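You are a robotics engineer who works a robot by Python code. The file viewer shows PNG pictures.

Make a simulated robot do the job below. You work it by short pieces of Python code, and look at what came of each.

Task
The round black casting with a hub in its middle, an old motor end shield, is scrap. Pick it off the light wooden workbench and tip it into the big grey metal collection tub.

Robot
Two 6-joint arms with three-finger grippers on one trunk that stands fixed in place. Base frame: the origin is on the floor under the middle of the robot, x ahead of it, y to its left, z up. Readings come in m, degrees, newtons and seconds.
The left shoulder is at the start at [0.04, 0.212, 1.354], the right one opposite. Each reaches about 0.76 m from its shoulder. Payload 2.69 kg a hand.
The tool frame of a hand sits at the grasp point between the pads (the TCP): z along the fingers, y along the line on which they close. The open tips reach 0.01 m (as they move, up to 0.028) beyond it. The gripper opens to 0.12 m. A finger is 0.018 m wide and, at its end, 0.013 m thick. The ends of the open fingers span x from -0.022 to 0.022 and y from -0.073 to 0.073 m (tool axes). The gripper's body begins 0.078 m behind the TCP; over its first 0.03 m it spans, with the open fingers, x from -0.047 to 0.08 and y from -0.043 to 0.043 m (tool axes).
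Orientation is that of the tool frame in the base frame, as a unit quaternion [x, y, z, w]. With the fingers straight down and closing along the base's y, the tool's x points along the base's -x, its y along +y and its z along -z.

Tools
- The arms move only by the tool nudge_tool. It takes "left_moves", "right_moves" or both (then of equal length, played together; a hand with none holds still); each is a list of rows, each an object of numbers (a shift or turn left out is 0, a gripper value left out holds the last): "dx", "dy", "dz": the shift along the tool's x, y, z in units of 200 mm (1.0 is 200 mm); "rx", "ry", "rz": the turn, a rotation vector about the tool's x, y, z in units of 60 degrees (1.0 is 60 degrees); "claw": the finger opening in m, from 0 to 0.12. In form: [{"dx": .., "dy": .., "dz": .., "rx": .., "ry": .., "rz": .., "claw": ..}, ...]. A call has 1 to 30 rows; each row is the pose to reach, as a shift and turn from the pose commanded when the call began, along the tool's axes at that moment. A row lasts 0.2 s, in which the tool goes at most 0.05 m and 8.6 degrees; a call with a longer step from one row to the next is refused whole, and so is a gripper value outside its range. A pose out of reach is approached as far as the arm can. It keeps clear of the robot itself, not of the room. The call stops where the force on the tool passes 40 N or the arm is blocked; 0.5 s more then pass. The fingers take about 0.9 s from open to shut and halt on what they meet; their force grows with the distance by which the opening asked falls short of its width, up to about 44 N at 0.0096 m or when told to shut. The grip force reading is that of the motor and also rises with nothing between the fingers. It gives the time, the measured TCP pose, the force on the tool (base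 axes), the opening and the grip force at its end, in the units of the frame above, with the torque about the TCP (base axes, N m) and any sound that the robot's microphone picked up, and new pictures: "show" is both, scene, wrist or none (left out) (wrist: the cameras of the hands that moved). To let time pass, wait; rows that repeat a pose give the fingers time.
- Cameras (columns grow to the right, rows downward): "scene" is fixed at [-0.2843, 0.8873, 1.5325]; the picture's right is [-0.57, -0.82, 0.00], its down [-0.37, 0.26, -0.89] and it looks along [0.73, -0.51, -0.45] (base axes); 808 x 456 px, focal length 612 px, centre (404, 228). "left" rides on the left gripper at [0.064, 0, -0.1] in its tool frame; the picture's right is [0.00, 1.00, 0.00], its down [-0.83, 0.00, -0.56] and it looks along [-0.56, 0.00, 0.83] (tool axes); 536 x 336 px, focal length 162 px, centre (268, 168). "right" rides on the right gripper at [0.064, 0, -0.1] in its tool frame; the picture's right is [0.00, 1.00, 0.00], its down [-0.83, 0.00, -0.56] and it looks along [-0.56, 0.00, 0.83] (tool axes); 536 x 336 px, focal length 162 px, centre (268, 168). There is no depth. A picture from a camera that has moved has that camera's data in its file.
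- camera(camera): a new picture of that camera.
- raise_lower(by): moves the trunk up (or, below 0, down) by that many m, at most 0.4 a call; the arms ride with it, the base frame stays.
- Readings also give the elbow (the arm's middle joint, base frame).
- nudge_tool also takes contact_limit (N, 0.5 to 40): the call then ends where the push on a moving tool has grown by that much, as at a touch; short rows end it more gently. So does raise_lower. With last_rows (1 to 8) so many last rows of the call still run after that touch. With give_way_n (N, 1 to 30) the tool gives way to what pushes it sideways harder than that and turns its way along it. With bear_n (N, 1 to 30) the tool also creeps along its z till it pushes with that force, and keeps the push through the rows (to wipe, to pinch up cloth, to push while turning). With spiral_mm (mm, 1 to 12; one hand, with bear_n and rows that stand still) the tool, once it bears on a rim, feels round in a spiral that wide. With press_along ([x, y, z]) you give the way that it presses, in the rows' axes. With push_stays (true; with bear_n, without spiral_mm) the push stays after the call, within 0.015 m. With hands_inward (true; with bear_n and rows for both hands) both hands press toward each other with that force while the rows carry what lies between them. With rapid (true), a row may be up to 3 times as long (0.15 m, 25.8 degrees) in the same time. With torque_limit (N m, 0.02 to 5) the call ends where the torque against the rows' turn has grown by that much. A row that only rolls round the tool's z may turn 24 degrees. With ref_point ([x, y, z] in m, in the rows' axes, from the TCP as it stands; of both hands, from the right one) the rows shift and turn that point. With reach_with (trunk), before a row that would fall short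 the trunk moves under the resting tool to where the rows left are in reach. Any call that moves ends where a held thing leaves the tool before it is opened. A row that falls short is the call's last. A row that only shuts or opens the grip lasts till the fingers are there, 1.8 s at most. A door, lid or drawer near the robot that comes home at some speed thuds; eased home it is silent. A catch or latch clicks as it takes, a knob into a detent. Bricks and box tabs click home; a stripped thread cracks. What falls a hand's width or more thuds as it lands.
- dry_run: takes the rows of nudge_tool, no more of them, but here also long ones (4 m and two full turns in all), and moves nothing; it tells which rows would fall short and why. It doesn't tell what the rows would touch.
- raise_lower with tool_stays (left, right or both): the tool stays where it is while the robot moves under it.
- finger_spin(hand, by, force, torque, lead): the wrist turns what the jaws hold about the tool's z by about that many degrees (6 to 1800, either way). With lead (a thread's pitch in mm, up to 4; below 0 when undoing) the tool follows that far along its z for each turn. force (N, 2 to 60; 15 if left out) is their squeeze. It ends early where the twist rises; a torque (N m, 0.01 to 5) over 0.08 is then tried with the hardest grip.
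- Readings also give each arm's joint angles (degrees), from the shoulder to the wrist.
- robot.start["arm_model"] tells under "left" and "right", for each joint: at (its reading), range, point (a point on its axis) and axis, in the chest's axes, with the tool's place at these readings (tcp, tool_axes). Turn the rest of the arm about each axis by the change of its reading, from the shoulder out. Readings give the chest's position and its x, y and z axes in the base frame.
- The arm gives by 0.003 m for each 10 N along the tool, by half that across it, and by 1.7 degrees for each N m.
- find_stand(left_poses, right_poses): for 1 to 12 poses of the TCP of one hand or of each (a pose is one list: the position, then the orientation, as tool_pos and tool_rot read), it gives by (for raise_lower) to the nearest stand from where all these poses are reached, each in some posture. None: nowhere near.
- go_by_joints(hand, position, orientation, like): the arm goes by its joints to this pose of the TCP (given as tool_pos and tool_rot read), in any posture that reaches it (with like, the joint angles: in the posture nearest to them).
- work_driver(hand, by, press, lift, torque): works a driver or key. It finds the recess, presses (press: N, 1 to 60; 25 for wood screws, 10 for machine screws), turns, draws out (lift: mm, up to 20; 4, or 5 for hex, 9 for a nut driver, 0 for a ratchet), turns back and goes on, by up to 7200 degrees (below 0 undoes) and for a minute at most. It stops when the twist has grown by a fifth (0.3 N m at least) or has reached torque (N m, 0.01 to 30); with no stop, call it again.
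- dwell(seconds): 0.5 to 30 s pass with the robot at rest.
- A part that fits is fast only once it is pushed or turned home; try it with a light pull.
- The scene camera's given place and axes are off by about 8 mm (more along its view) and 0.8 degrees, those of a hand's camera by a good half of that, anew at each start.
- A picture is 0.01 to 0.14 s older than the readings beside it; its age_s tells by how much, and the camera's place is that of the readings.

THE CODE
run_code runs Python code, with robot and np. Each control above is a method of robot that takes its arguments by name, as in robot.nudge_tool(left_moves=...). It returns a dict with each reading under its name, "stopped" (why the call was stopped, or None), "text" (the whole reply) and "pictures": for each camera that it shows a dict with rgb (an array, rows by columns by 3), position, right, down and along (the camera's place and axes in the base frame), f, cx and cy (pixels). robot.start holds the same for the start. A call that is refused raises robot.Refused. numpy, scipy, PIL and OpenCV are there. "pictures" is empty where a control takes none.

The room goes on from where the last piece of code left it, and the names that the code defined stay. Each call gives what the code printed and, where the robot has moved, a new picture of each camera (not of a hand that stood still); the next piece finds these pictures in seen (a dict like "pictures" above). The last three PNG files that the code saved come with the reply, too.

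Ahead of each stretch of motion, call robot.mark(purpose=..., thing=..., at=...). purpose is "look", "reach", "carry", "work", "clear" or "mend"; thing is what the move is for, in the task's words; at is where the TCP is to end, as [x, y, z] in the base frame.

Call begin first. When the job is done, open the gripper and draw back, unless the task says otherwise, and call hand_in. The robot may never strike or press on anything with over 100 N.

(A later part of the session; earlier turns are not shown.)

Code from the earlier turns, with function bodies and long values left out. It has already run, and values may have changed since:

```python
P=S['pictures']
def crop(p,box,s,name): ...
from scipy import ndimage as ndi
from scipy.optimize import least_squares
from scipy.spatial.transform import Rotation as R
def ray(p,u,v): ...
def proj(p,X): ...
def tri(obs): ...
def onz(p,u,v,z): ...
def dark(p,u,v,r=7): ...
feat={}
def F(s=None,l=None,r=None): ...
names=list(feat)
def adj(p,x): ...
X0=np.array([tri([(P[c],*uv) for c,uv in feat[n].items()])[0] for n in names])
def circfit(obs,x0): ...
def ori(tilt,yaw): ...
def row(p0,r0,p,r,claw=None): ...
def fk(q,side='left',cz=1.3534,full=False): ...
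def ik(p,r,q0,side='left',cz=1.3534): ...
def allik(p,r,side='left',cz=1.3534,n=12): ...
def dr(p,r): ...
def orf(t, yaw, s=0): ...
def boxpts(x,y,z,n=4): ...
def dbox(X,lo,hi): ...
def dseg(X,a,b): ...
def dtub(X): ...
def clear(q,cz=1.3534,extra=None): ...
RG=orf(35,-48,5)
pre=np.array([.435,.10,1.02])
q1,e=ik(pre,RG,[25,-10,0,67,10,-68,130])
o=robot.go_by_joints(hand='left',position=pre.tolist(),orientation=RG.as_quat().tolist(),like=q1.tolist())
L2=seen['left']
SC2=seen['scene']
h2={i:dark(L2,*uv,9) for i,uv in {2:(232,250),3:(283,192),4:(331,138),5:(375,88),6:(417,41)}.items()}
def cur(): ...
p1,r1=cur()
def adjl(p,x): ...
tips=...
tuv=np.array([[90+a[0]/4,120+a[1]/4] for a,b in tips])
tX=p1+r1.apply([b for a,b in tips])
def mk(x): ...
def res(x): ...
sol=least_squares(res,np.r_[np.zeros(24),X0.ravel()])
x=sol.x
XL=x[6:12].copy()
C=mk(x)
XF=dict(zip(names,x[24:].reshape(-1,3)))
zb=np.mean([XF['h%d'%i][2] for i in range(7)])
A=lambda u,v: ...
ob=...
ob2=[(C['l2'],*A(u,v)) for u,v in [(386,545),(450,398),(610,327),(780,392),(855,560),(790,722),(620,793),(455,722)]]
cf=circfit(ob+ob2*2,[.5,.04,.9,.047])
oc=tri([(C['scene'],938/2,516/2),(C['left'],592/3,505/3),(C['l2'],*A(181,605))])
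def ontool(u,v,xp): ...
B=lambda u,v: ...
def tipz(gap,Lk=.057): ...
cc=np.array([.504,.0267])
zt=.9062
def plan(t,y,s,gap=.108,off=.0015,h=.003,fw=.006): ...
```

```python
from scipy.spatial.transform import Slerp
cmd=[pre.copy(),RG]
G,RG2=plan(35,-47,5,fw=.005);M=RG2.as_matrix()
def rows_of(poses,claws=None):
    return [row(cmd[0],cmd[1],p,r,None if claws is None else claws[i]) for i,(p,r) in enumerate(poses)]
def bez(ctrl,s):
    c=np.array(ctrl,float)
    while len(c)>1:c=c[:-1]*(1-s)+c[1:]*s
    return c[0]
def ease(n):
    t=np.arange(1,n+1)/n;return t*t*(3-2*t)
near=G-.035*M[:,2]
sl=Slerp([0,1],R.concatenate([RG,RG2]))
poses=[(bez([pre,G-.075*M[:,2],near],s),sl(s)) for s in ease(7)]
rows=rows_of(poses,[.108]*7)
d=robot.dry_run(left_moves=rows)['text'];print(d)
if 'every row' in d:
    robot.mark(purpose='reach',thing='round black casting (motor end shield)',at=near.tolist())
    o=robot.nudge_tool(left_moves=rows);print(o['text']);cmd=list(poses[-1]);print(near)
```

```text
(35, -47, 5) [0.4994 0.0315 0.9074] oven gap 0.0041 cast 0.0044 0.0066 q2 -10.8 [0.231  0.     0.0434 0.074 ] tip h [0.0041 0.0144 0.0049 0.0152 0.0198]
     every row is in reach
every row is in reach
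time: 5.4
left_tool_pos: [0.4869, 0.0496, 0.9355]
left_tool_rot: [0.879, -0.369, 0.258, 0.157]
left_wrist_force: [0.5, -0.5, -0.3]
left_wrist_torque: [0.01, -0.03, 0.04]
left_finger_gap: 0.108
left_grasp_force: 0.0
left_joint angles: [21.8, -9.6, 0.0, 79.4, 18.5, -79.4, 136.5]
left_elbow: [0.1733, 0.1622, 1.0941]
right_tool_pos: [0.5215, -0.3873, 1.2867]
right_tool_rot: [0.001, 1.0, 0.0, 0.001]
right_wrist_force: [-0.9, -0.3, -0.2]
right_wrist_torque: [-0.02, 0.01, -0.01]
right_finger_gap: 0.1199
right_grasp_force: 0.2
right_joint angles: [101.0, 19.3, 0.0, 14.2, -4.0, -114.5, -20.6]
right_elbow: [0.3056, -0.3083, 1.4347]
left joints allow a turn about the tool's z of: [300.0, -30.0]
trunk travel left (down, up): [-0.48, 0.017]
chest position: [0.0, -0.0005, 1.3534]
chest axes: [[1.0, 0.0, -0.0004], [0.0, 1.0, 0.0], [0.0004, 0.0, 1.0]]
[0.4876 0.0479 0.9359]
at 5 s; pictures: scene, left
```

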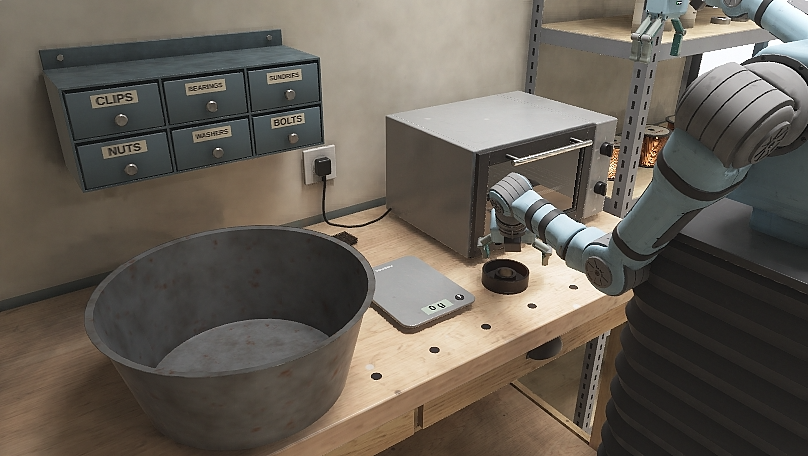

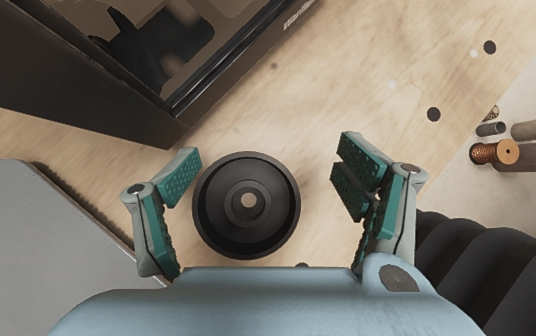

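```python
L3a=seen['left']
L3=robot.camera(camera='left')['pictures']['left'];SC3=robot.camera(camera='scene')['pictures']['scene']
def blob(p,u,v,thr=105):
    g=p['rgb'].astype(float).mean(2);m=ndi.binary_opening(g<thr,iterations=3);lab,_=ndi.label(m)
    m=ndi.binary_fill_holes(lab==lab[v,u]);return m
for p in (L3a,L3):
    g=p['rgb'][188:214,236:262].astype(float).mean(2);print(np.array(ndi.center_of_mass(g>120))[::-1]+[236.5,188.5])
crop(L3,(160,120,370,275),6,'a.png')
crop(SC3,(465,215,565,305),10,'b.png')
```

```text
[248.306  199.1567]
[248.6657 199.9556]
at 5 s; pictures: a.png, b.png
```

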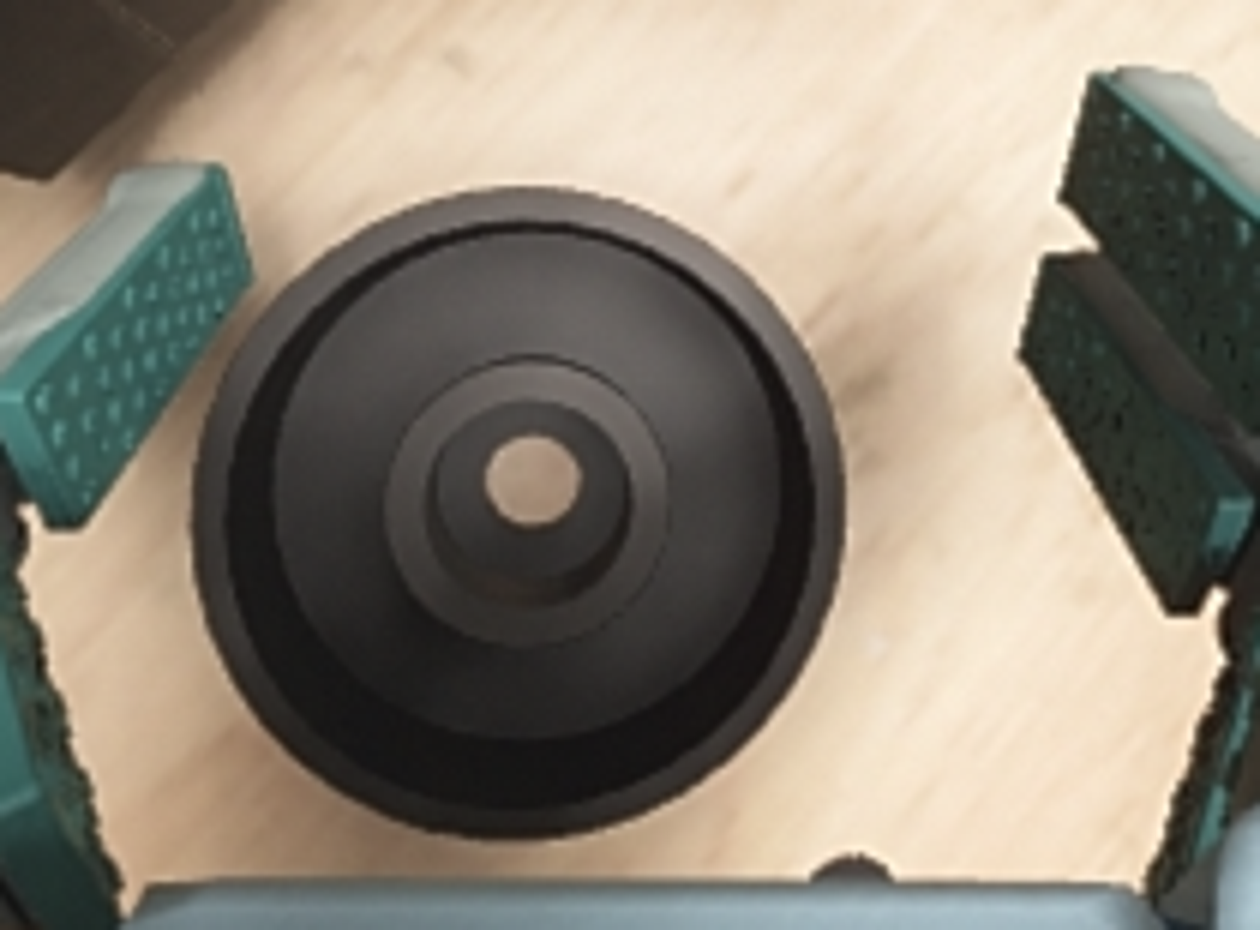

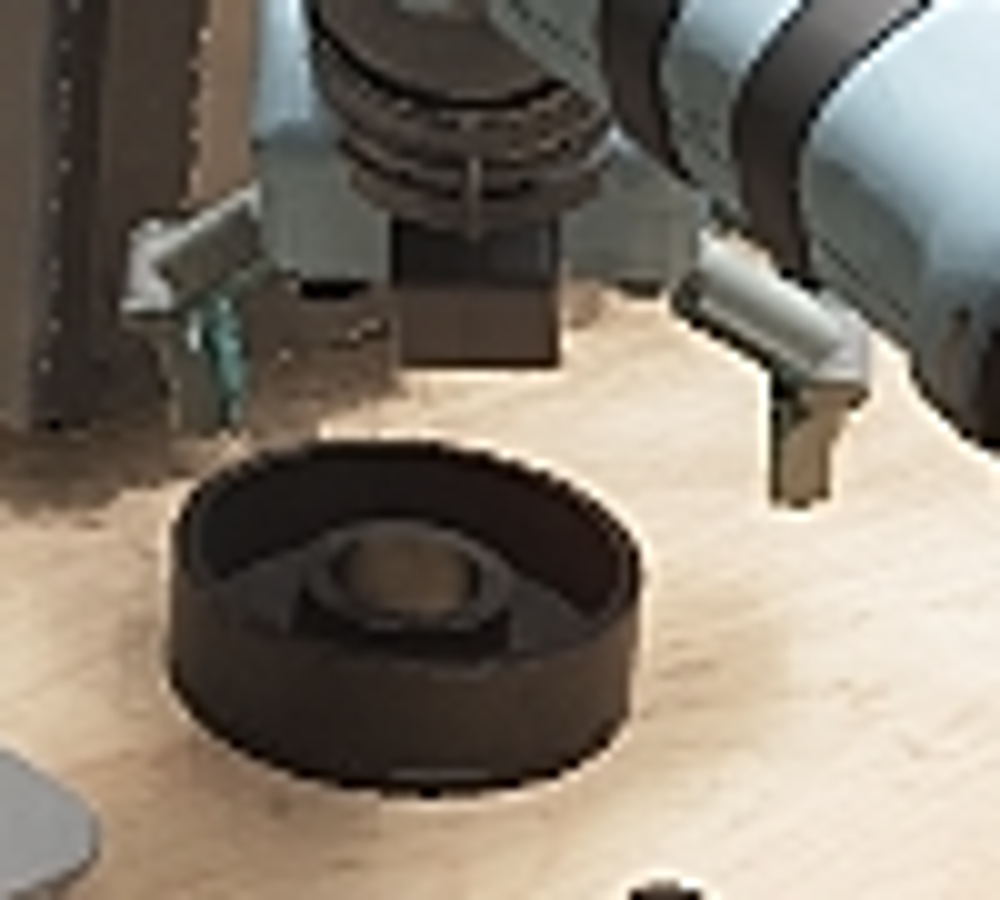

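```python
L4=robot.camera(camera='left')['pictures']['left']
g=L4['rgb'][188:214,236:262].astype(float).mean(2);print(np.array(ndi.center_of_mass(g>120))[::-1]+[236.5,188.5])
print(L3a['position'],L3['position'],L4['position'])
c3=adjl(L3,XL)
A=lambda u,v:(160+u/6,120+v/6)
ob2=[(c3,*A(u,v)) for u,v in [(191,520),(290,280),(525,185),(752,275),(846,505),(745,745),(510,840),(283,745)]]
ob=[(C['scene'],465+u/10,215+v/10) for u,v in [(170,535),(235,468),(380,440),(540,480),(641,572),(590,640),(450,665),(280,635)]]
cf=circfit(ob+ob2*2,[.48,.07,.9,.047]);print(cf)
print('hub',tri([(c3,*A(525,504)),(C['scene'],465+40.7,215+57.5)]))
for z in (.9062,):
    X=np.array([onz(*a,z) for a in ob2]);print(X.mean(0),np.linalg.norm(X-X.mean(0),axis=1))
for n,uv in dict(h5=(433,114),h6=(490,47)).items():print(n,onz(c3,*dark(L3,*uv,10),zb),XF[n])
cc=cf[0][:2]
p1,r1=cmd
for a in [(35,-47,5),(30,-47,3),(27,-47,3),(25,-47,3),(25,-50,2),(22,-55,2),(20,-55,2)]:plan(*a,gap=.116,off=0,fw=.004)
```

```text
[248.684  199.9294]
[0.4926 0.0579 1.0537] [0.4926 0.0579 1.0537] [0.4926 0.0579 1.0537]
(array([0.478 , 0.0812, 0.9061, 0.0473]), array([ 0.0014, -0.0011, -0.001 , -0.0039, -0.0006, -0.0006, -0.0023, -0.0014,  0.0001,  0.0005,  0.0006,  0.0012,  0.0009,  0.0008,  0.0005,
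        0.0002,  0.0001,  0.0005,  0.0006,  0.0012,  0.0009,  0.0008,  0.0005,  0.0002]))
hub (array([0.4779, 0.0814, 0.9004]), [array([0.1, 0. ]), array([-0.1, -0. ])])
[0.4782 0.0815 0.9062] [0.047  0.0476 0.0479 0.0488 0.0485 0.0483 0.0477 0.0472]
h5 [ 0.3847 -0.1389  0.8774] [ 0.383  -0.1401  0.8774]
h6 [ 0.3854 -0.2563  0.8774] [ 0.3831 -0.2599  0.8772]
(35, -47, 5) [0.4738 0.0878 0.9074] oven gap 0.0280 cast 0.0103 0.0090 q2 -3.3 [0.1814 0.0354 0.0749 0.0365] tip h [0.0041 0.0144 0.0049 0.0152 0.0198]
     every row is in reach
(30, -47, 3) [0.4745 0.0863 0.9065] oven gap 0.0275 cast 0.0103 0.0093 q2 -5.9 [0.1952 0.0344 0.0638 0.0405] tip h [0.0046 0.0136 0.003  0.012  0.016 ]
     every row is in reach
(27, -47, 3) [0.4751 0.0857 0.906 ] oven gap 0.0271 cast 0.0103 0.0092 q2 -7.0 [0.2013 0.0338 0.0585 0.042 ] tip h [0.004  0.0121 0.003  0.0112 0.0148]
     every row is in reach
(25, -47, 3) [0.4756 0.0852 0.9058] oven gap 0.0268 cast 0.0103 0.0091 q2 -7.8 [0.2056 0.0334 0.0558 0.043 ] tip h [0.0037 0.0113 0.0031 0.0107 0.0141]
     every row is in reach
(25, -50, 2) [0.4755 0.0851 0.9065] oven gap 0.0248 cast 0.0102 0.0094 q2 -7.7 [0.2046 0.0294 0.0556 0.0463] tip h [0.0052 0.0128 0.003  0.0106 0.014 ]
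     every row is in reach
(22, -55, 2) [0.4765 0.0845 0.9059] oven gap 0.0213 cast 0.0102 0.0094 q2 -8.0 [0.2074 0.0224 0.0526 0.0516] tip h [0.0046 0.0113 0.003  0.0097 0.0127]
     every row is in reach
(20, -55, 2) [0.4769 0.084  0.9054] oven gap 0.0210 cast 0.0102 0.0094 q2 -8.8 [0.2133 0.0221 0.0522 0.0527] tip h [0.0042 0.0103 0.003  0.0092 0.0119]
     every row is in reach
at 5 s; pictures: scene
```

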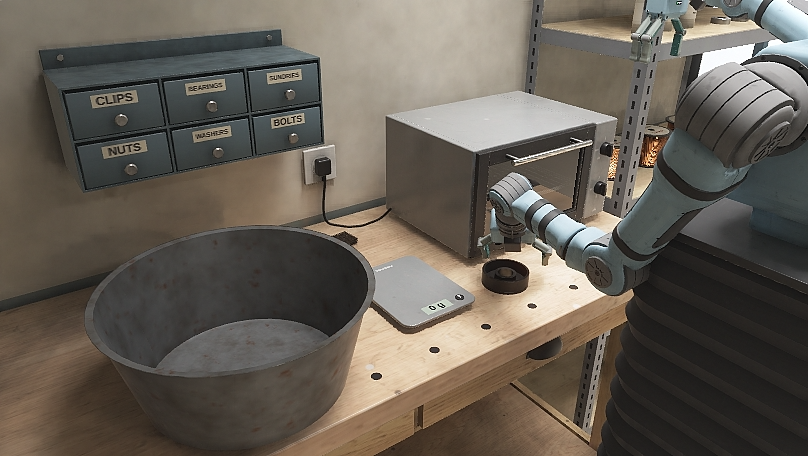

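```python
cc=np.array([.478,.0813])
G,RG3=plan(25,-47,3,gap=.116,off=.0005,fw=.004,h=.004);M=RG3.as_matrix()
def fingers(gap):
    t2=tipz(gap)
    return np.vstack([boxpts((-.009,.009),(-gap/2-.015,-gap/2),(t2-.05,t2),6),boxpts((-.022,.022),(gap/2,gap/2+.015),(t2-.05,t2),8)])
def dcast(X):
    return np.hypot(np.maximum(np.linalg.norm(X[:,:2]-cc,axis=1)-.048,0),np.maximum(X[:,2]-zt,0)).min()
near2=G+[0,0,.012]
sl=Slerp([0,1],R.concatenate([cmd[1],RG3]))
poses=[(bez([cmd[0],G+[0,0,.036],near2],s),sl(s)) for s in ease(6)]
for p,r in poses:
    X=p+r.apply(fingers(.112));print(p,round(dcast(X),4),round(.565-X[:,0].max(),4),clear(ik(p,r,q1)[0]))
rows=rows_of(poses,[.116]*6)
d=robot.dry_run(left_moves=rows)['text'];print(d)
if 'every row' in d and min(dcast(p+r.apply(fingers(.112))) for p,r in poses)>.005:
    robot.mark(purpose='reach',thing='round black casting (motor end shield)',at=G.tolist())
    o=robot.nudge_tool(left_moves=rows);print(o['text']);cmd=list(poses[-1]);print(near2)
```

```text
(25, -47, 3) [0.4752 0.085  0.9068] oven gap 0.0272 cast 0.0098 0.0098 q2 -7.8 [0.2061 0.0335 0.055  0.0437] tip h [0.0047 0.0123 0.0041 0.0117 0.0151]
     every row is in reach
[0.4858 0.0532 0.9368] 0.0094 0.0175 [0.217  0.0124 0.0296 0.0806]
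[0.482  0.0646 0.9374] 0.0104 0.0214 [0.2113 0.0166 0.0344 0.0721]
[0.4783 0.0757 0.9351] 0.0091 0.0253 [0.2071 0.0246 0.0383 0.0616]
[0.476  0.0825 0.9291] 0.0071 0.0277 [0.206  0.0309 0.0414 0.0534]
[0.4753 0.0848 0.9221] 0.0076 0.0286 [0.2074 0.0332 0.044  0.0488]
[0.4752 0.085  0.9188] 0.0077 0.0287 [0.2084 0.0335 0.0455 0.0476]
every row is in reach
time: 6.8
left_tool_pos: [0.4744, 0.0842, 0.9191]
left_tool_rot: [0.897, -0.385, 0.188, 0.11]
left_wrist_force: [-0.9, 0.1, -1.2]
left_wrist_torque: [0.0, -0.01, -0.02]
left_finger_gap: 0.116
left_grasp_force: 0.1
left_joint angles: [23.3, -8.0, 0.0, 78.0, 12.3, -85.5, 136.4]
left_elbow: [0.1784, 0.1723, 1.0942]
right_tool_pos: [0.5214, -0.3876, 1.2867]
right_tool_rot: [0.001, 1.0, 0.0, 0.001]
right_wrist_force: [-0.5, -0.3, 0.7]
right_wrist_torque: [0.04, 0.0, 0.0]
right_finger_gap: 0.1199
right_grasp_force: 0.0
right_joint angles: [101.0, 19.3, 0.0, 14.1, -4.0, -114.5, -20.6]
right_elbow: [0.3056, -0.3083, 1.4347]
left joints allow a turn about the tool's z of: [300.0, -30.0]
trunk travel left (down, up): [-0.48, 0.017]
chest position: [-0.0002, -0.0009, 1.3534]
chest axes: [[1.0, 0.0, -0.0002], [0.0, 1.0, 0.0003], [0.0002, -0.0003, 1.0]]
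[0.4752 0.085  0.9188]
at 7 s; pictures: scene, left
```

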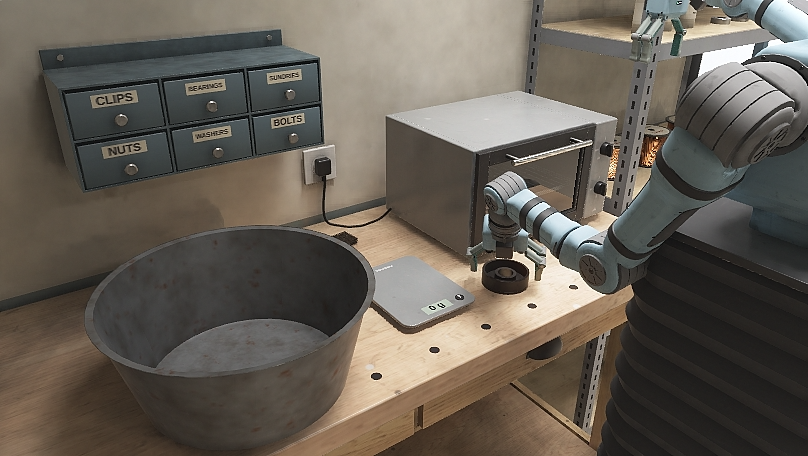

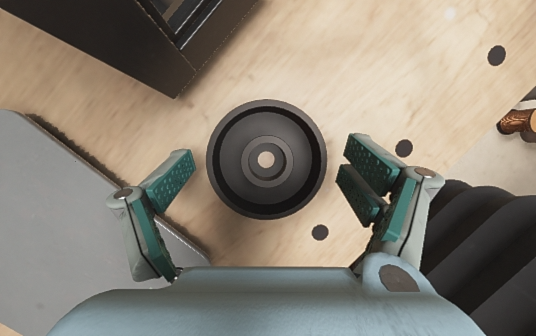

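```python
c4=adjl(seen['left'],XL)
X=np.array([onz(c4,u,v,zt) for u,v in [(206,159.5),(327,159.5),(266.5,99),(266.5,220)]]);print(X.mean(0),np.linalg.norm(X-X.mean(0),axis=1))
poses=[(G+[0,0,.005],RG3),(G,RG3),(G,RG3)]
robot.mark(purpose='reach',thing='round black casting (motor end shield)',at=G.tolist())
o=robot.nudge_tool(left_moves=rows_of(poses,[.116,.112,0]));print(o['text']);cmd=list(poses[-1])
```

```text
[0.4778 0.0816 0.9062] [0.0474 0.0484 0.0468 0.0494]
time: 8.4
left_tool_pos: [0.4766, 0.0844, 0.9058]
left_tool_rot: [0.897, -0.385, 0.188, 0.113]
left_wrist_force: [0.1, -1.9, -0.2]
left_wrist_torque: [0.01, 0.08, -0.02]
left_finger_gap: 0.0967
left_grasp_force: 43.4
left_joint angles: [23.3, -7.6, 0.0, 75.0, 12.8, -82.7, 135.7]
left_elbow: [0.1777, 0.1688, 1.0968]
right_tool_pos: [0.5208, -0.3878, 1.2868]
right_tool_rot: [0.001, 1.0, 0.0, 0.001]
right_wrist_force: [0.3, -0.5, 0.4]
right_wrist_torque: [-0.01, 0.0, -0.04]
right_finger_gap: 0.1199
right_grasp_force: 0.0
right_joint angles: [101.0, 19.3, 0.0, 14.1, -4.0, -114.5, -20.6]
right_elbow: [0.3056, -0.3083, 1.4347]
left joints allow a turn about the tool's z of: [300.0, -30.0]
trunk travel left (down, up): [-0.48, 0.017]
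chest position: [-0.0002, -0.0005, 1.3533]
chest axes: [[1.0, -0.0001, 0.0001], [0.0001, 1.0, 0.0004], [-0.0001, -0.0004, 1.0]]
at 8 s; pictures: scene, left
```

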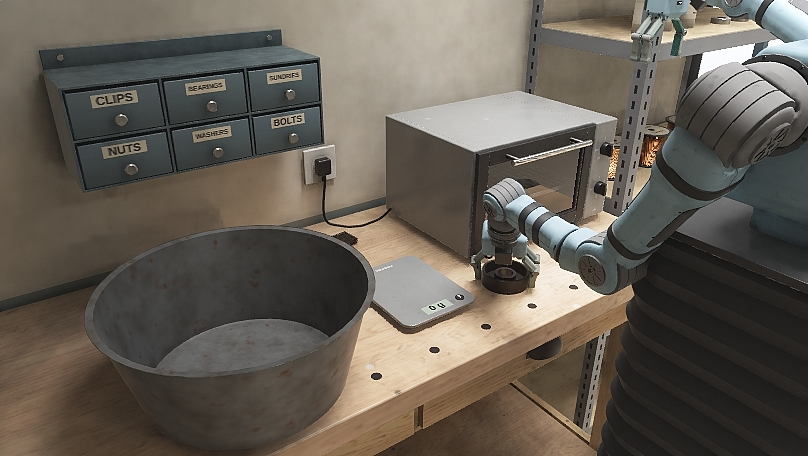

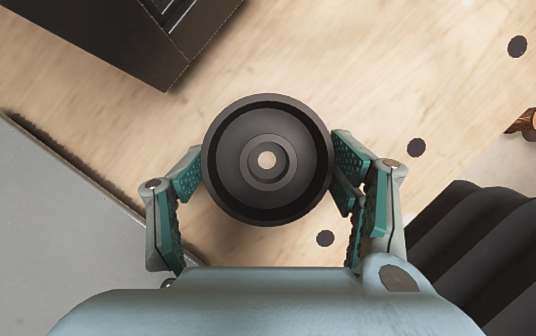

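```python
Lg=seen['left']
ob=[(C['scene'],u/2,v/2) for u,v in [(170,635),(215,548),(330,482),(500,450),(650,468),(735,525),(750,580),(710,655),(600,720),(420,755),(260,735),(190,690)]]
ob+=[(C['left'],u/3,v/3) for u,v in [(840,550),(865,450),(940,370),(1040,330),(1130,326),(1230,365),(1274,440),(870,630),(930,660),(1000,668)]]
tr=circfit(ob,[.55,.7,1.05,.22]);print('rim',tr[0])
ob=[(C['scene'],u/2,v/2) for u,v in [(315,735),(400,668),(520,637),(600,645),(658,672)]]+[(C['left'],270+u/6,95+v/6) for u,v in [(125,390),(170,490),(300,535),(400,527),(612,220),(570,150),(515,118)]]
print('floor',circfit(ob,[.5,.63,.89,.16]))
TC=tr[0][:2];TZ=tr[0][2]
pg,rg=cur()
an=np.linspace(0,2*np.pi,16,endpoint=False)
CP=rg.inv().apply(np.array([[cc[0]+.048*np.cos(a),cc[1]+.048*np.sin(a),z] for a in an for z in (zb,zt)])-pg)
qg=np.array(o['left_joint angles'])
for cz in [1.3534,1.32,1.29]:
  for t,y in [(25,0),(25,10),(25,20),(18,10),(18,20)]:
    for xy in [(.47,.595),(.455,.585)]:
        r=orf(t,y,3);p=np.r_[xy,.888-r.apply(CP)[:,2].min()]
        q,e=ik(p,r,[40,35,0,30,35,-55,160],cz=cz);print(cz,t,y,p,q.round(0),round(e,3),clear(q,cz,CP)[0].round(3),dtub(p+r.apply(CP)).min().round(3))
for p,t,y in [((.45,.2,1.05),25,-35),((.45,.3,1.11),25,-25),((.45,.4,1.125),25,-15),((.47,.5,1.125),25,-5),((.47,.58,1.09),25,5),((.47,.59,1.0),25,10)]:
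    q,e=ik(np.array(p),orf(t,y,3),qg);print(p,q.round(0),round(e,3),clear(q,extra=CP))
```

```text
rim [0.5026 0.6286 1.048  0.2099]
floor (array([0.5006, 0.6294, 0.8809, 0.1582]), array([-0.0026, -0.0017,  0.0006, -0.0003, -0.0002, -0.0028,  0.0038, -0.0007,  0.0026,  0.0005,  0.0013, -0.0005]))
1.3534 25 0 [0.47   0.595  0.9167] [ 46.  43.   0.  12.  53. -51. 125.] 0.027 0.011 0.062
1.3534 25 0 [0.455  0.585  0.9167] [ 46.  43.   0.  12.  54. -53. 124.] 0.015 0.005 0.044
1.3534 25 10 [0.47   0.595  0.9167] [ 47.  42.   0.  12.  49. -49. 137.] 0.018 0.016 0.062
1.3534 25 10 [0.455  0.585  0.9167] [ 46.  43.   0.  12.  51. -51. 135.] 0.006 0.011 0.045
1.3534 25 20 [0.47   0.595  0.9167] [ 47.  41.   0.  12.  44. -47. 149.] 0.011 0.021 0.062
1.3534 25 20 [0.455  0.585  0.9167] [ 41.  42.   0.  21.  46. -51. 153.] 0.0 0.016 0.045
1.3534 18 10 [0.47   0.595  0.9225] [ 50.  42.   0.  12.  40. -54. 142.] 0.027 0.027 0.062
1.3534 18 10 [0.455  0.585  0.9225] [ 49.  42.   0.  12.  41. -56. 141.] 0.015 0.021 0.045
1.3534 18 20 [0.47   0.595  0.9225] [ 50.  41.   0.  12.  37. -53. 154.] 0.022 0.031 0.062
1.3534 18 20 [0.455  0.585  0.9225] [ 50.  41.   0.  12.  38. -55. 153.] 0.009 0.026 0.045
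1.32 25 0 [0.47   0.595  0.9167] [ 51.  45.   0.  12.  50. -57. 126.] 0.016 0.02 0.062
1.32 25 0 [0.455  0.585  0.9167] [ 50.  45.   0.  12.  52. -59. 125.] 0.004 0.015 0.044
1.32 25 10 [0.47   0.595  0.9167] [ 51.  44.   0.  12.  47. -54. 137.] 0.008 0.026 0.062
1.32 25 10 [0.455  0.585  0.9167] [ 39.  45.   0.  29.  51. -61. 146.] 0.0 0.017 0.045
1.32 25 20 [0.47   0.595  0.9167] [ 52.  43.   0.  12.  42. -52. 150.] 0.001 0.028 0.062
1.32 25 20 [0.455  0.585  0.9167] [ 33.  45.   0.  40.  46. -61. 165.] 0.0 0.016 0.045
1.32 18 10 [0.47   0.595  0.9225] [ 54.  43.   0.  12.  38. -59. 142.] 0.017 0.033 0.062
1.32 18 10 [0.455  0.585  0.9225] [ 54.  43.   0.  12.  39. -62. 141.] 0.005 0.026 0.045
1.32 18 20 [0.47   0.595  0.9225] [ 55.  42.   0.  12.  34. -58. 154.] 0.012 0.04 0.062
1.32 18 20 [0.455  0.585  0.9225] [ 52.  43.   0.  16.  36. -62. 155.] 0.0 0.034 0.045
1.29 25 0 [0.47   0.595  0.9167] [ 55.  46.   0.  12.  47. -61. 127.] 0.008 0.027 0.062
1.29 25 0 [0.455  0.585  0.9167] [ 44.  48.   0.  28.  53. -67. 134.] 0.0 0.019 0.044
1.29 25 10 [0.47   0.595  0.9167] [ 52.  45.   0.  16.  45. -61. 140.] 0.0 0.025 0.062
1.29 25 10 [0.455  0.585  0.9167] [ 35.  48.   0.  41.  51. -67. 153.] 0.0 0.014 0.045
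1.29 25 20 [0.47   0.595  0.9167] [ 41.  46.   0.  34.  43. -63. 162.] 0.0 0.015 0.062
1.29 25 20 [0.455  0.585  0.9167] [ 31.  48.   0.  48.  47. -66. 170.] 0.0 0.011 0.045
1.29 18 10 [0.47   0.595  0.9225] [ 58.  44.   0.  12.  35. -64. 143.] 0.01 0.037 0.062
1.29 18 10 [0.455  0.585  0.9225] [ 51.  45.   0.  24.  39. -71. 147.] 0.0 0.029 0.045
1.29 18 20 [0.47   0.595  0.9225] [ 59.  43.   0.  12.  32. -63. 154.] 0.005 0.043 0.062
1.29 18 20 [0.455  0.585  0.9225] [ 44.  45.   0.  35.  39. -72. 163.] 0.0 0.029 0.045
(0.45, 0.2, 1.05) [  25.   12.    0.  108.   30. -112.  159.] 0.0 [0.1447 0.0982 0.1281 0.1196]
(0.45, 0.3, 1.11) [  31.   33.    0.  107.   50. -111.  172.] 0.005 [0.0659 0.1696 0.1899 0.1779]
(0.45, 0.4, 1.125) [  31.   50.    0.   95.   60. -101.  172.] 0.008 [0.0454 0.2445 0.2815 0.1932]
(0.47, 0.5, 1.125) [ 37.  53.   0.  75.  56. -94. 165.] 0.0 [0.0518 0.3278 0.3747 0.2145]
(0.47, 0.58, 1.09) [ 44.  53.   0.  51.  50. -84. 156.] 0.0 [0.072  0.4081 0.4584 0.2229]
(0.47, 0.59, 1.0) [ 43.  47.   0.  34.  47. -68. 150.] 0.0 [0.0587 0.4192 0.4661 0.1723]
at 8 s; pictures: none, as the robot has not moved
```

```python
cyl=np.array([[.036*np.cos(a),.036*np.sin(a),z] for a in an for z in np.linspace(-.22,-.13,8)])
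HP=np.vstack([boxpts((-.022,.022),(.06,.08),(-.045,.012)),boxpts((-.009,.009),(-.08,-.06),(-.045,.012)),boxpts((-.032,.032),(-.045,.045),(-.15,-.078),6),boxpts((-.05,-.03),(-.02,.02),(-.15,-.085),5),cyl,boxpts((.05,.095),(-.022,.022),(-.135,-.09))])
def ctub(q):
    T,O,pts=fk(q,full=True)
    return np.array([dtub(T+O.apply(HP)).min(),dtub(T+O.apply(CP)).min(),dtub(np.linspace(pts[4],pts[5],12)).min()-.045])
best=[]
for t in (20,22,25):
  for y in (20,25,30):
    for s in (3,0):
      for rad in (.05,.06,.07):
        r=orf(t,y,s);p=np.r_[TC-rad*np.array([.743,.669]),.884-r.apply(CP)[:,2].min()]
        q,e=ik(p,r,[40,35,0,30,35,-55,160])
        if e<1e-4:print(t,y,s,p,q.round(0),ctub(q))
```

```text
20 20 0 [0.4506 0.5818 0.9176] [ 49.  40.   0.  12.  36. -52. 153.] [0.0248 0.0392 0.0461]
20 25 0 [0.4506 0.5818 0.9176] [ 43.  40.   0.  22.  34. -56. 165.] [0.027  0.0394 0.0428]
20 30 3 [0.4506 0.5818 0.9168] [ 45.  40.   0.  19.  36. -55. 168.] [0.028  0.0395 0.043 ]
22 20 0 [0.4506 0.5818 0.9163] [ 40.  41.   0.  26.  39. -55. 159.] [0.0223 0.0393 0.037 ]
22 25 3 [0.4506 0.5818 0.9151] [ 41.  41.   0.  23.  41. -54. 163.] [0.023  0.039  0.0363]
22 25 0 [0.4506 0.5818 0.9163] [ 38.  41.   0.  30.  36. -56. 168.] [0.0218 0.0395 0.0358]
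22 30 3 [0.4506 0.5818 0.9151] [ 38.  41.   0.  28.  38. -55. 172.] [0.0226 0.0395 0.0348]
25 20 3 [0.4506 0.5818 0.9127] [ 37.  42.   0.  27.  47. -53. 157.] [0.0158 0.0391 0.027 ]
25 20 0 [0.458  0.5885 0.9152] [ 43.  41.   0.  19.  41. -49. 154.] [0.0244 0.0498 0.0332]
25 20 0 [0.4506 0.5818 0.9152] [ 33.  42.   0.  34.  42. -54. 163.] [0.0148 0.0399 0.0277]
25 25 3 [0.4506 0.5818 0.9127] [ 34.  42.   0.  32.  43. -53. 167.] [0.015  0.0394 0.0255]
25 25 0 [0.458  0.5885 0.9152] [ 39.  40.   0.  26.  38. -51. 165.] [0.0239 0.05   0.0313]
25 25 0 [0.4506 0.5818 0.9152] [ 32.  41.   0.  37.  39. -55. 171.] [0.0143 0.0402 0.0268]
25 30 3 [0.458  0.5885 0.9127] [ 41.  40.   0.  23.  39. -50. 168.] [0.0242 0.0498 0.0294]
at 8 s; pictures: none, as the robot has not moved
```

```python
from scipy.interpolate import CubicSpline
W=np.array([[*G,25,-47,3],[.469,.10,.96,25,-47,3],[.468,.19,1.06,27,-45,2.5],[.48,.32,1.122,27,-38,2],[.487,.45,1.135,26,-22,1],[.483,.555,1.11,25,-2,0],[.474,.598,1.04,25,12,0]])
u=np.r_[0,np.cumsum(np.linalg.norm(np.diff(W[:,:3],axis=0),axis=1))];cs=CubicSpline(u/u[-1],W,bc_type='natural')
n=22;v=np.minimum(1,np.minimum((np.arange(n)+.5)/5,(n-np.arange(n)-.5)/4));ss=np.cumsum(v)/v.sum()
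poses=[(cs(s)[:3],orf(*cs(s)[3:])) for s in ss]
q=qg;ok=True;last=cmd
for p,r in poses:
    q,e=ik(p,r,q);c=clear(q,extra=CP);st=np.linalg.norm(p-last[0]);print(p,q.round(0),round(e,4),c,round(st,3),round(np.degrees((r*last[1].inv()).magnitude()),1));last=(p,r)
    ok&=e<1e-3 and c.min()>.025
rows=rows_of(poses)
d=robot.dry_run(left_moves=rows)['text'];print(d,ok)
if ok and 'every row' in d:
    robot.mark(purpose='carry',thing='round black casting into the grey collection tub',at=poses[-1][0].tolist())
    o=robot.nudge_tool(left_moves=rows);print(o['text']);cmd=list(poses[-1])
```

```text
[0.4747 0.0858 0.9104] [ 23.  -8.   0.  76.  12. -84. 136.] 0.0 [0.217  0.0345 0.0525 0.0421] 0.004 0.0
[0.4734 0.0883 0.9214] [ 23.  -8.   0.  79.  12. -87. 137.] 0.0 [0.2177 0.0361 0.0459 0.0429] 0.011 0.0
[0.4712 0.0929 0.9396] [ 23.  -7.   0.  84.  13. -91. 138.] 0.0 [0.2193 0.0382 0.0396 0.045 ] 0.019 0.0
[0.4686 0.1017 0.9639] [ 23.  -6.   0.  89.  14. -96. 139.] 0.0 [0.2209 0.0409 0.0371 0.0537] 0.026 0.1
[0.4667 0.1185 0.9927] [  25.   -3.    0.   95.   17. -102.  141.] 0.0 [0.2118 0.0435 0.0399 0.0678] 0.033 0.5
[0.4661 0.1431 1.0214] [  26.    2.    0.   99.   23. -107.  144.] 0.0 [0.1976 0.0522 0.0643 0.0907] 0.038 0.8
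[0.467  0.1722 1.0468] [  29.    8.    0.  101.   30. -110.  148.] 0.0 [0.1717 0.0674 0.0993 0.1153] 0.039 1.0
[0.469  0.2036 1.0692] [  31.   15.    0.  102.   37. -111.  151.] 0.0 [0.1472 0.0857 0.1223 0.1373] 0.039 1.1
[0.4718 0.2364 1.0887] [  33.   21.    0.  101.   44. -111.  153.] 0.0 [0.1232 0.1099 0.1432 0.1566] 0.038 1.3
[0.4752 0.2702 1.1049] [  35.   27.    0.   99.   49. -110.  154.] 0.0 [0.0967 0.1367 0.1656 0.1729] 0.038 1.7
[0.4786 0.305  1.1177] [  37.   33.    0.   95.   53. -109.  154.] 0.0 [0.0737 0.1676 0.1926 0.1856] 0.037 2.3
[0.4818 0.3404 1.1267] [  38.   37.    0.   91.   55. -107.  154.] 0.0 [0.0613 0.1915 0.2223 0.1946] 0.037 3.1
[0.4844 0.3768 1.1322] [  40.   41.    0.   87.   56. -105.  153.] 0.0 [0.0541 0.2171 0.2538 0.2   ] 0.037 4.0
[0.4862 0.4143 1.1347] [  41.   45.    0.   81.   56. -103.  152.] 0.0 [0.0554 0.2463 0.2874 0.203 ] 0.038 4.9
[0.487  0.4534 1.1349] [  42.   48.    0.   76.   55. -100.  152.] 0.0 [0.0547 0.279  0.3236 0.2079] 0.039 5.9
[0.4867 0.4933 1.1324] [ 44.  50.   0.  69.  53. -97. 152.] 0.0 [0.0554 0.315  0.362  0.2174] 0.04 6.8
[0.4851 0.5304 1.1238] [ 45.  51.   0.  62.  50. -93. 152.] 0.0 [0.0586 0.3506 0.3994 0.2222] 0.038 7.2
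[0.4823 0.5603 1.1052] [ 46.  51.   0.  56.  47. -88. 154.] 0.0 [0.0607 0.3813 0.4317 0.2191] 0.035 7.0
[0.479  0.5793 1.0797] [ 44.  51.   0.  51.  45. -82. 156.] 0.0 [0.0665 0.4022 0.452  0.2096] 0.032 5.7
[0.4763 0.5901 1.0582] [ 43.  50.   0.  47.  44. -78. 157.] 0.0 [0.0714 0.4146 0.4624 0.2015] 0.024 3.9
[0.4746 0.596  1.0446] [ 43.  49.   0.  45.  43. -75. 158.] 0.0 [0.0738 0.4208 0.4683 0.1972] 0.015 2.3
[0.474 0.598 1.04 ] [ 43.  49.   0.  44.  43. -74. 158.] 0.0 [0.0745 0.4227 0.4703 0.196 ] 0.005 0.8
every row is in reach True
time: 13.9
left_tool_pos: [0.4739, 0.5969, 1.0386]
left_tool_rot: [0.971, 0.1, 0.216, -0.023]
left_wrist_force: [-0.2, -0.3, -7.2]
left_wrist_torque: [-0.01, 0.03, -0.04]
left_finger_gap: 0.0967
left_grasp_force: 43.3
left_joint angles: [41.8, 49.4, 0.0, 45.4, 43.8, -74.2, 158.5]
left_elbow: [0.1885, 0.4359, 1.2284]
right_tool_pos: [0.5226, -0.3868, 1.2874]
right_tool_rot: [0.001, 1.0, -0.001, 0.0]
right_wrist_force: [0.2, -0.3, 0.1]
right_wrist_torque: [-0.01, 0.0, -0.01]
right_finger_gap: 0.1199
right_grasp_force: 0.1
right_joint angles: [101.1, 19.3, 0.0, 14.0, -4.0, -114.4, -20.6]
right_elbow: [0.3056, -0.3083, 1.4347]
left joints allow a turn about the tool's z of: [330.0, -10.0]
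trunk travel left (down, up): [-0.48, 0.017]
chest position: [0.0011, 0.0024, 1.3548]
chest axes: [[1.0, 0.0, -0.0009], [0.0, 1.0, -0.0011], [0.0009, 0.0011, 1.0]]
at 14 s; pictures: scene, left
```

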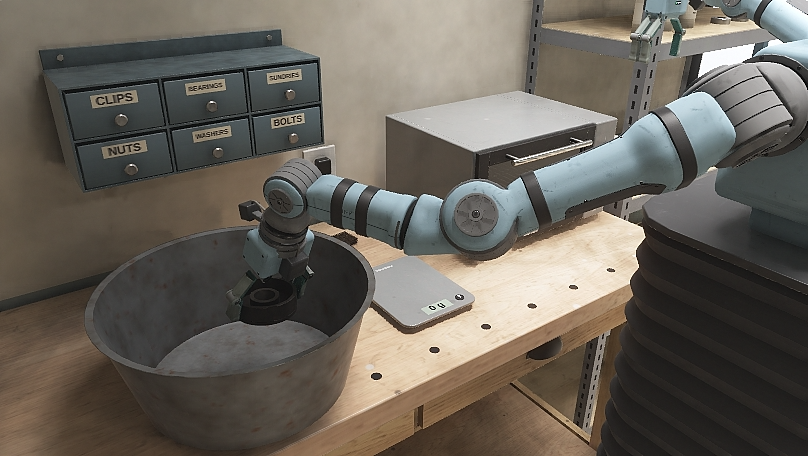

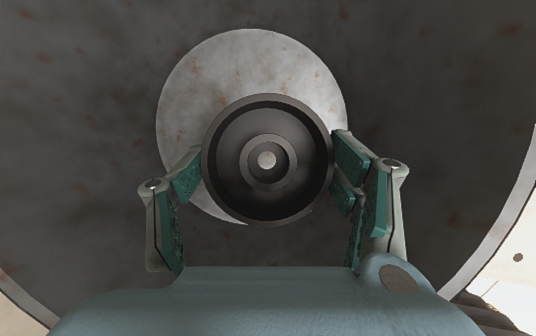

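```python
c5=adjl(seen['left'],XL)
ob5=[(c5,u,v) for u,v in [(156,120),(183,56),(250,28.5),(320,57),(346,115),(235,223.5)]]
print(circfit(ob+ob5,[.5,.63,.89,.16]))
print([np.linalg.norm(onz(c5,u,v,TZ)[:2]-TC) for u,v in [(5,296),(500,249),(532,190)]])
RT=orf(25,21,0);T=np.array([.458,.5885,.915])
sl=Slerp([0,1],R.concatenate([cmd[1],RT]))
above=T+[.001,.001,.013]
poses=[(bez([cmd[0],[.468,.597,.98],above],s),sl(s)) for s in ease(7)]
for p,r in poses:
    q,e=ik(p,r,q);print(p,q.round(0),ctub(q))
print(robot.dry_run(left_moves=rows_of(poses+[(T,RT),(T+[-.001,-.001,-.007],RT)]))['text'])
```

```text
(array([0.5009, 0.6295, 0.8806, 0.1583]), array([-0.0027, -0.0017,  0.0007, -0.0002, -0.0001, -0.003 ,  0.0036, -0.0009,  0.0025,  0.0006,  0.0014, -0.0004, -0.0009,  0.0006, -0.0002,
        0.0017, -0.0013,  0.0004]))
[np.float64(0.2132091926154445), np.float64(0.2112100455963485), np.float64(0.20895110754170923)]
[0.4733 0.5979 1.0334] [ 42.  49.   0.  43.  43. -73. 158.] [0.0727 0.0972 0.1289]
[0.4715 0.5973 1.0165] [ 41.  48.   0.  42.  43. -70. 159.] [0.0679 0.0913 0.1163]
[0.4688 0.5962 0.994 ] [ 40.  47.   0.  40.  42. -67. 160.] [0.0611 0.0827 0.0986]
[0.4656 0.5944 0.9702] [ 38.  45.   0.  37.  42. -62. 161.] [0.0521 0.073  0.079 ]
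[0.4625 0.5922 0.9489] [ 38.  44.   0.  34.  41. -59. 161.] [0.0396 0.0638 0.0609]
[0.46   0.5903 0.9338] [ 38.  42.   0.  31.  41. -56. 161.] [0.0318 0.0569 0.0477]
[0.459  0.5895 0.928 ] [ 38.  42.   0.  29.  40. -54. 161.] [0.029  0.0542 0.0427]
every row is in reach
at 14 s; pictures: scene
```

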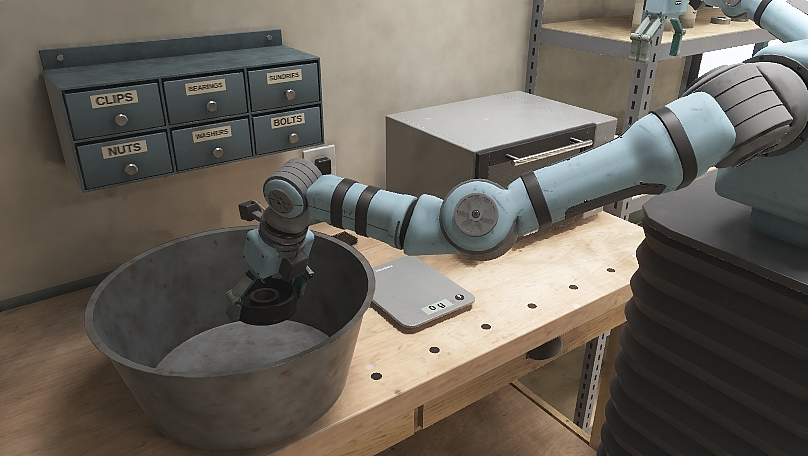

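```python
robot.mark(purpose='carry',thing='round black casting into the grey collection tub',at=[.458,.5885,.912])
o=robot.nudge_tool(left_moves=rows_of(poses));print(o['stopped'],o['left_tool_pos'],o['left_wrist_force']);cmd=list(poses[-1])
if not o['stopped']:
    poses=[(T+[0,0,.005],RT),(T,RT),(T+[0,0,-.006],RT)]
    o=robot.nudge_tool(left_moves=rows_of(poses),contact_limit=3);print(o['text'])
    cmd=list(cur()) if o['stopped'] else list(poses[-1])
```

```text
None [0.4583, 0.59, 0.9275] [0.2, -0.2, -5.8]
time: 17.2
left_tool_pos: [0.4583, 0.5876, 0.912]
left_tool_rot: [0.96, 0.179, 0.211, -0.037]
left_wrist_force: [1.0, 0.6, -6.3]
left_wrist_torque: [-0.01, 0.02, 0.02]
left_finger_gap: 0.0959
left_grasp_force: 43.2
left_joint angles: [41.3, 40.5, 0.0, 21.7, 40.5, -50.1, 157.2]
left_elbow: [0.2098, 0.3997, 1.2055]
right_tool_pos: [0.5229, -0.3865, 1.2873]
right_tool_rot: [0.001, 1.0, -0.001, 0.0]
right_wrist_force: [0.3, 0.1, -1.0]
right_wrist_torque: [-0.02, 0.03, -0.03]
right_finger_gap: 0.1199
right_grasp_force: 0.1
right_joint angles: [100.7, 19.3, 0.0, 14.6, -3.9, -114.7, -20.6]
right_elbow: [0.305, -0.3093, 1.4324]
left joints allow a turn about the tool's z of: [330.0, -20.0]
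trunk travel left (down, up): [-0.48, 0.017]
chest position: [0.0017, 0.0018, 1.3549]
chest axes: [[1.0, 0.0, -0.0011], [0.0, 1.0, -0.0015], [0.0011, 0.0015, 1.0]]
stopped in row 3 (left hand): the force on the tool changed by as much as was asked; the commanded pose now lies on the row's line, as far along as the tool got
at 17 s; pictures: scene, left
```

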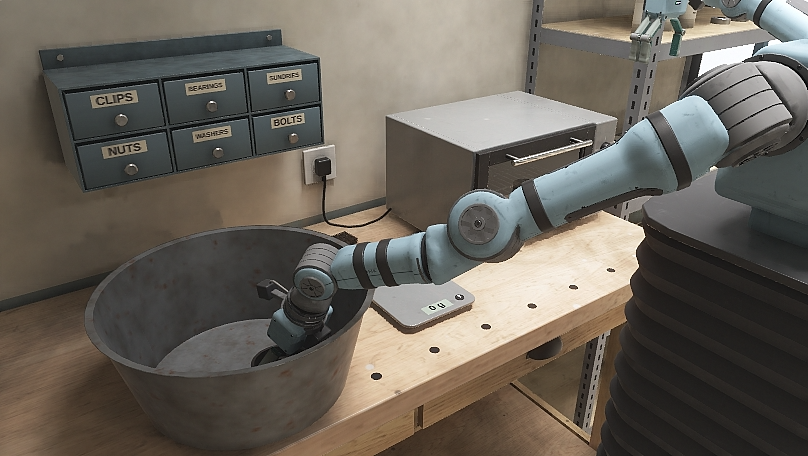

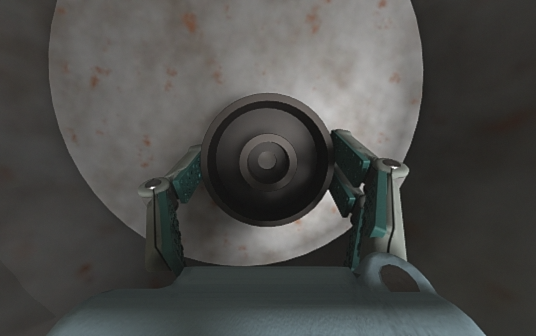

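```python
end=np.array([.45,.56,1.15]);RE=orf(25,0,0)
sl=Slerp([0,1],R.concatenate([cmd[1],RE]))
poses=[tuple(cmd)]+[(bez([cmd[0],[.46,.59,.98],[.47,.595,1.07],end],s),sl(s**1.5)) for s in ease(9)]
ok=True
for p,r in poses:
    q,e=ik(p,r,q);c=ctub(q);print(p,q.round(0),c);ok&=c.min()>.015
rows=rows_of(poses,[.12]*len(poses))
d=robot.dry_run(left_moves=rows)['text'];print(d)
if ok and 'every row' in d:
    robot.mark(purpose='clear',thing='round black casting in the grey collection tub',at=end.tolist())
    o=robot.nudge_tool(left_moves=rows);print(o['text']);cmd=list(poses[-1])
```

```text
[0.4583 0.5876 0.912 ] [ 47.  40.   0.  12.  41. -47. 152.] [0.0238 0.0488 0.0326]
[0.4585 0.5879 0.9191] [ 41.  41.   0.  23.  41. -52. 158.] [0.0261 0.0504 0.0364]
[0.4593 0.5885 0.9387] [ 37.  43.   0.  34.  41. -57. 162.] [0.0323 0.0564 0.0516]
[0.4606 0.5892 0.9688] [ 35.  46.   0.  42.  43. -64. 165.] [0.0458 0.0656 0.0763]
[0.462  0.5889 1.0062] [ 34.  49.   0.  49.  45. -70. 165.] [0.0557 0.0762 0.1062]
[0.4621 0.586  1.047 ] [ 35.  52.   0.  55.  48. -77. 164.] [0.062  0.085  0.1369]
[0.4602 0.5799 1.0863] [ 37.  55.   0.  60.  50. -83. 163.] [0.0645 0.089  0.1637]
[0.4562 0.5714 1.1193] [ 39.  57.   0.  65.  53. -89. 162.] [0.0727 0.091  0.1837]
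[0.452  0.5635 1.1417] [ 40.  59.   0.  68.  55. -92. 162.] [0.0843 0.0964 0.1962]
[0.45 0.56 1.15] [ 40.  59.   0.  69.  56. -94. 162.] [0.0895 0.0992 0.201 ]
every row is in reach
time: 20.6
left_tool_pos: [0.4484, 0.5571, 1.1497]
left_tool_rot: [0.976, -0.001, 0.217, -0.003]
left_wrist_force: [0.4, 0.5, -0.8]
left_wrist_torque: [-0.01, 0.0, -0.01]
left_finger_gap: 0.1196
left_grasp_force: 0.0
left_joint angles: [38.2, 60.0, 0.0, 70.9, 57.3, -93.1, 163.4]
left_elbow: [0.1513, 0.466, 1.2574]
right_tool_pos: [0.5214, -0.3887, 1.2873]
right_tool_rot: [0.001, 1.0, 0.0, 0.001]
right_wrist_force: [-0.4, -0.6, -1.1]
right_wrist_torque: [0.0, -0.02, 0.03]
right_finger_gap: 0.1199
right_grasp_force: 0.1
right_joint angles: [100.2, 19.3, 0.0, 15.7, -3.7, -115.2, -20.6]
right_elbow: [0.3064, -0.3116, 1.43]
left joints allow a turn about the tool's z of: [330.0, -10.0]
trunk travel left (down, up): [-0.48, 0.017]
chest position: [-0.0001, 0.0001, 1.3543]
chest axes: [[1.0, 0.0, -0.0001], [0.0, 1.0, -0.0001], [0.0001, 0.0001, 1.0]]
at 21 s; pictures: scene, left
```

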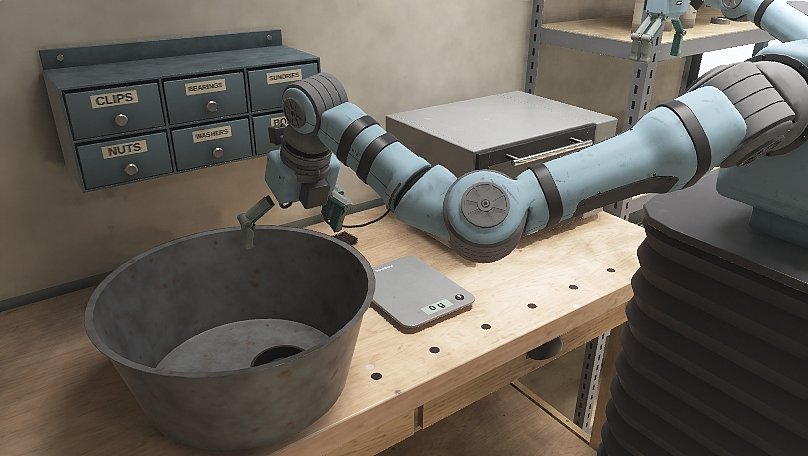

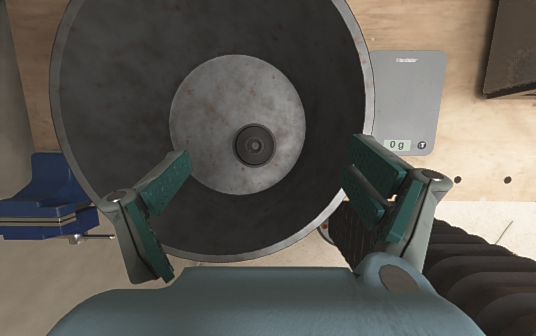

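Request:
hand_in()

```text
Handed in.
```

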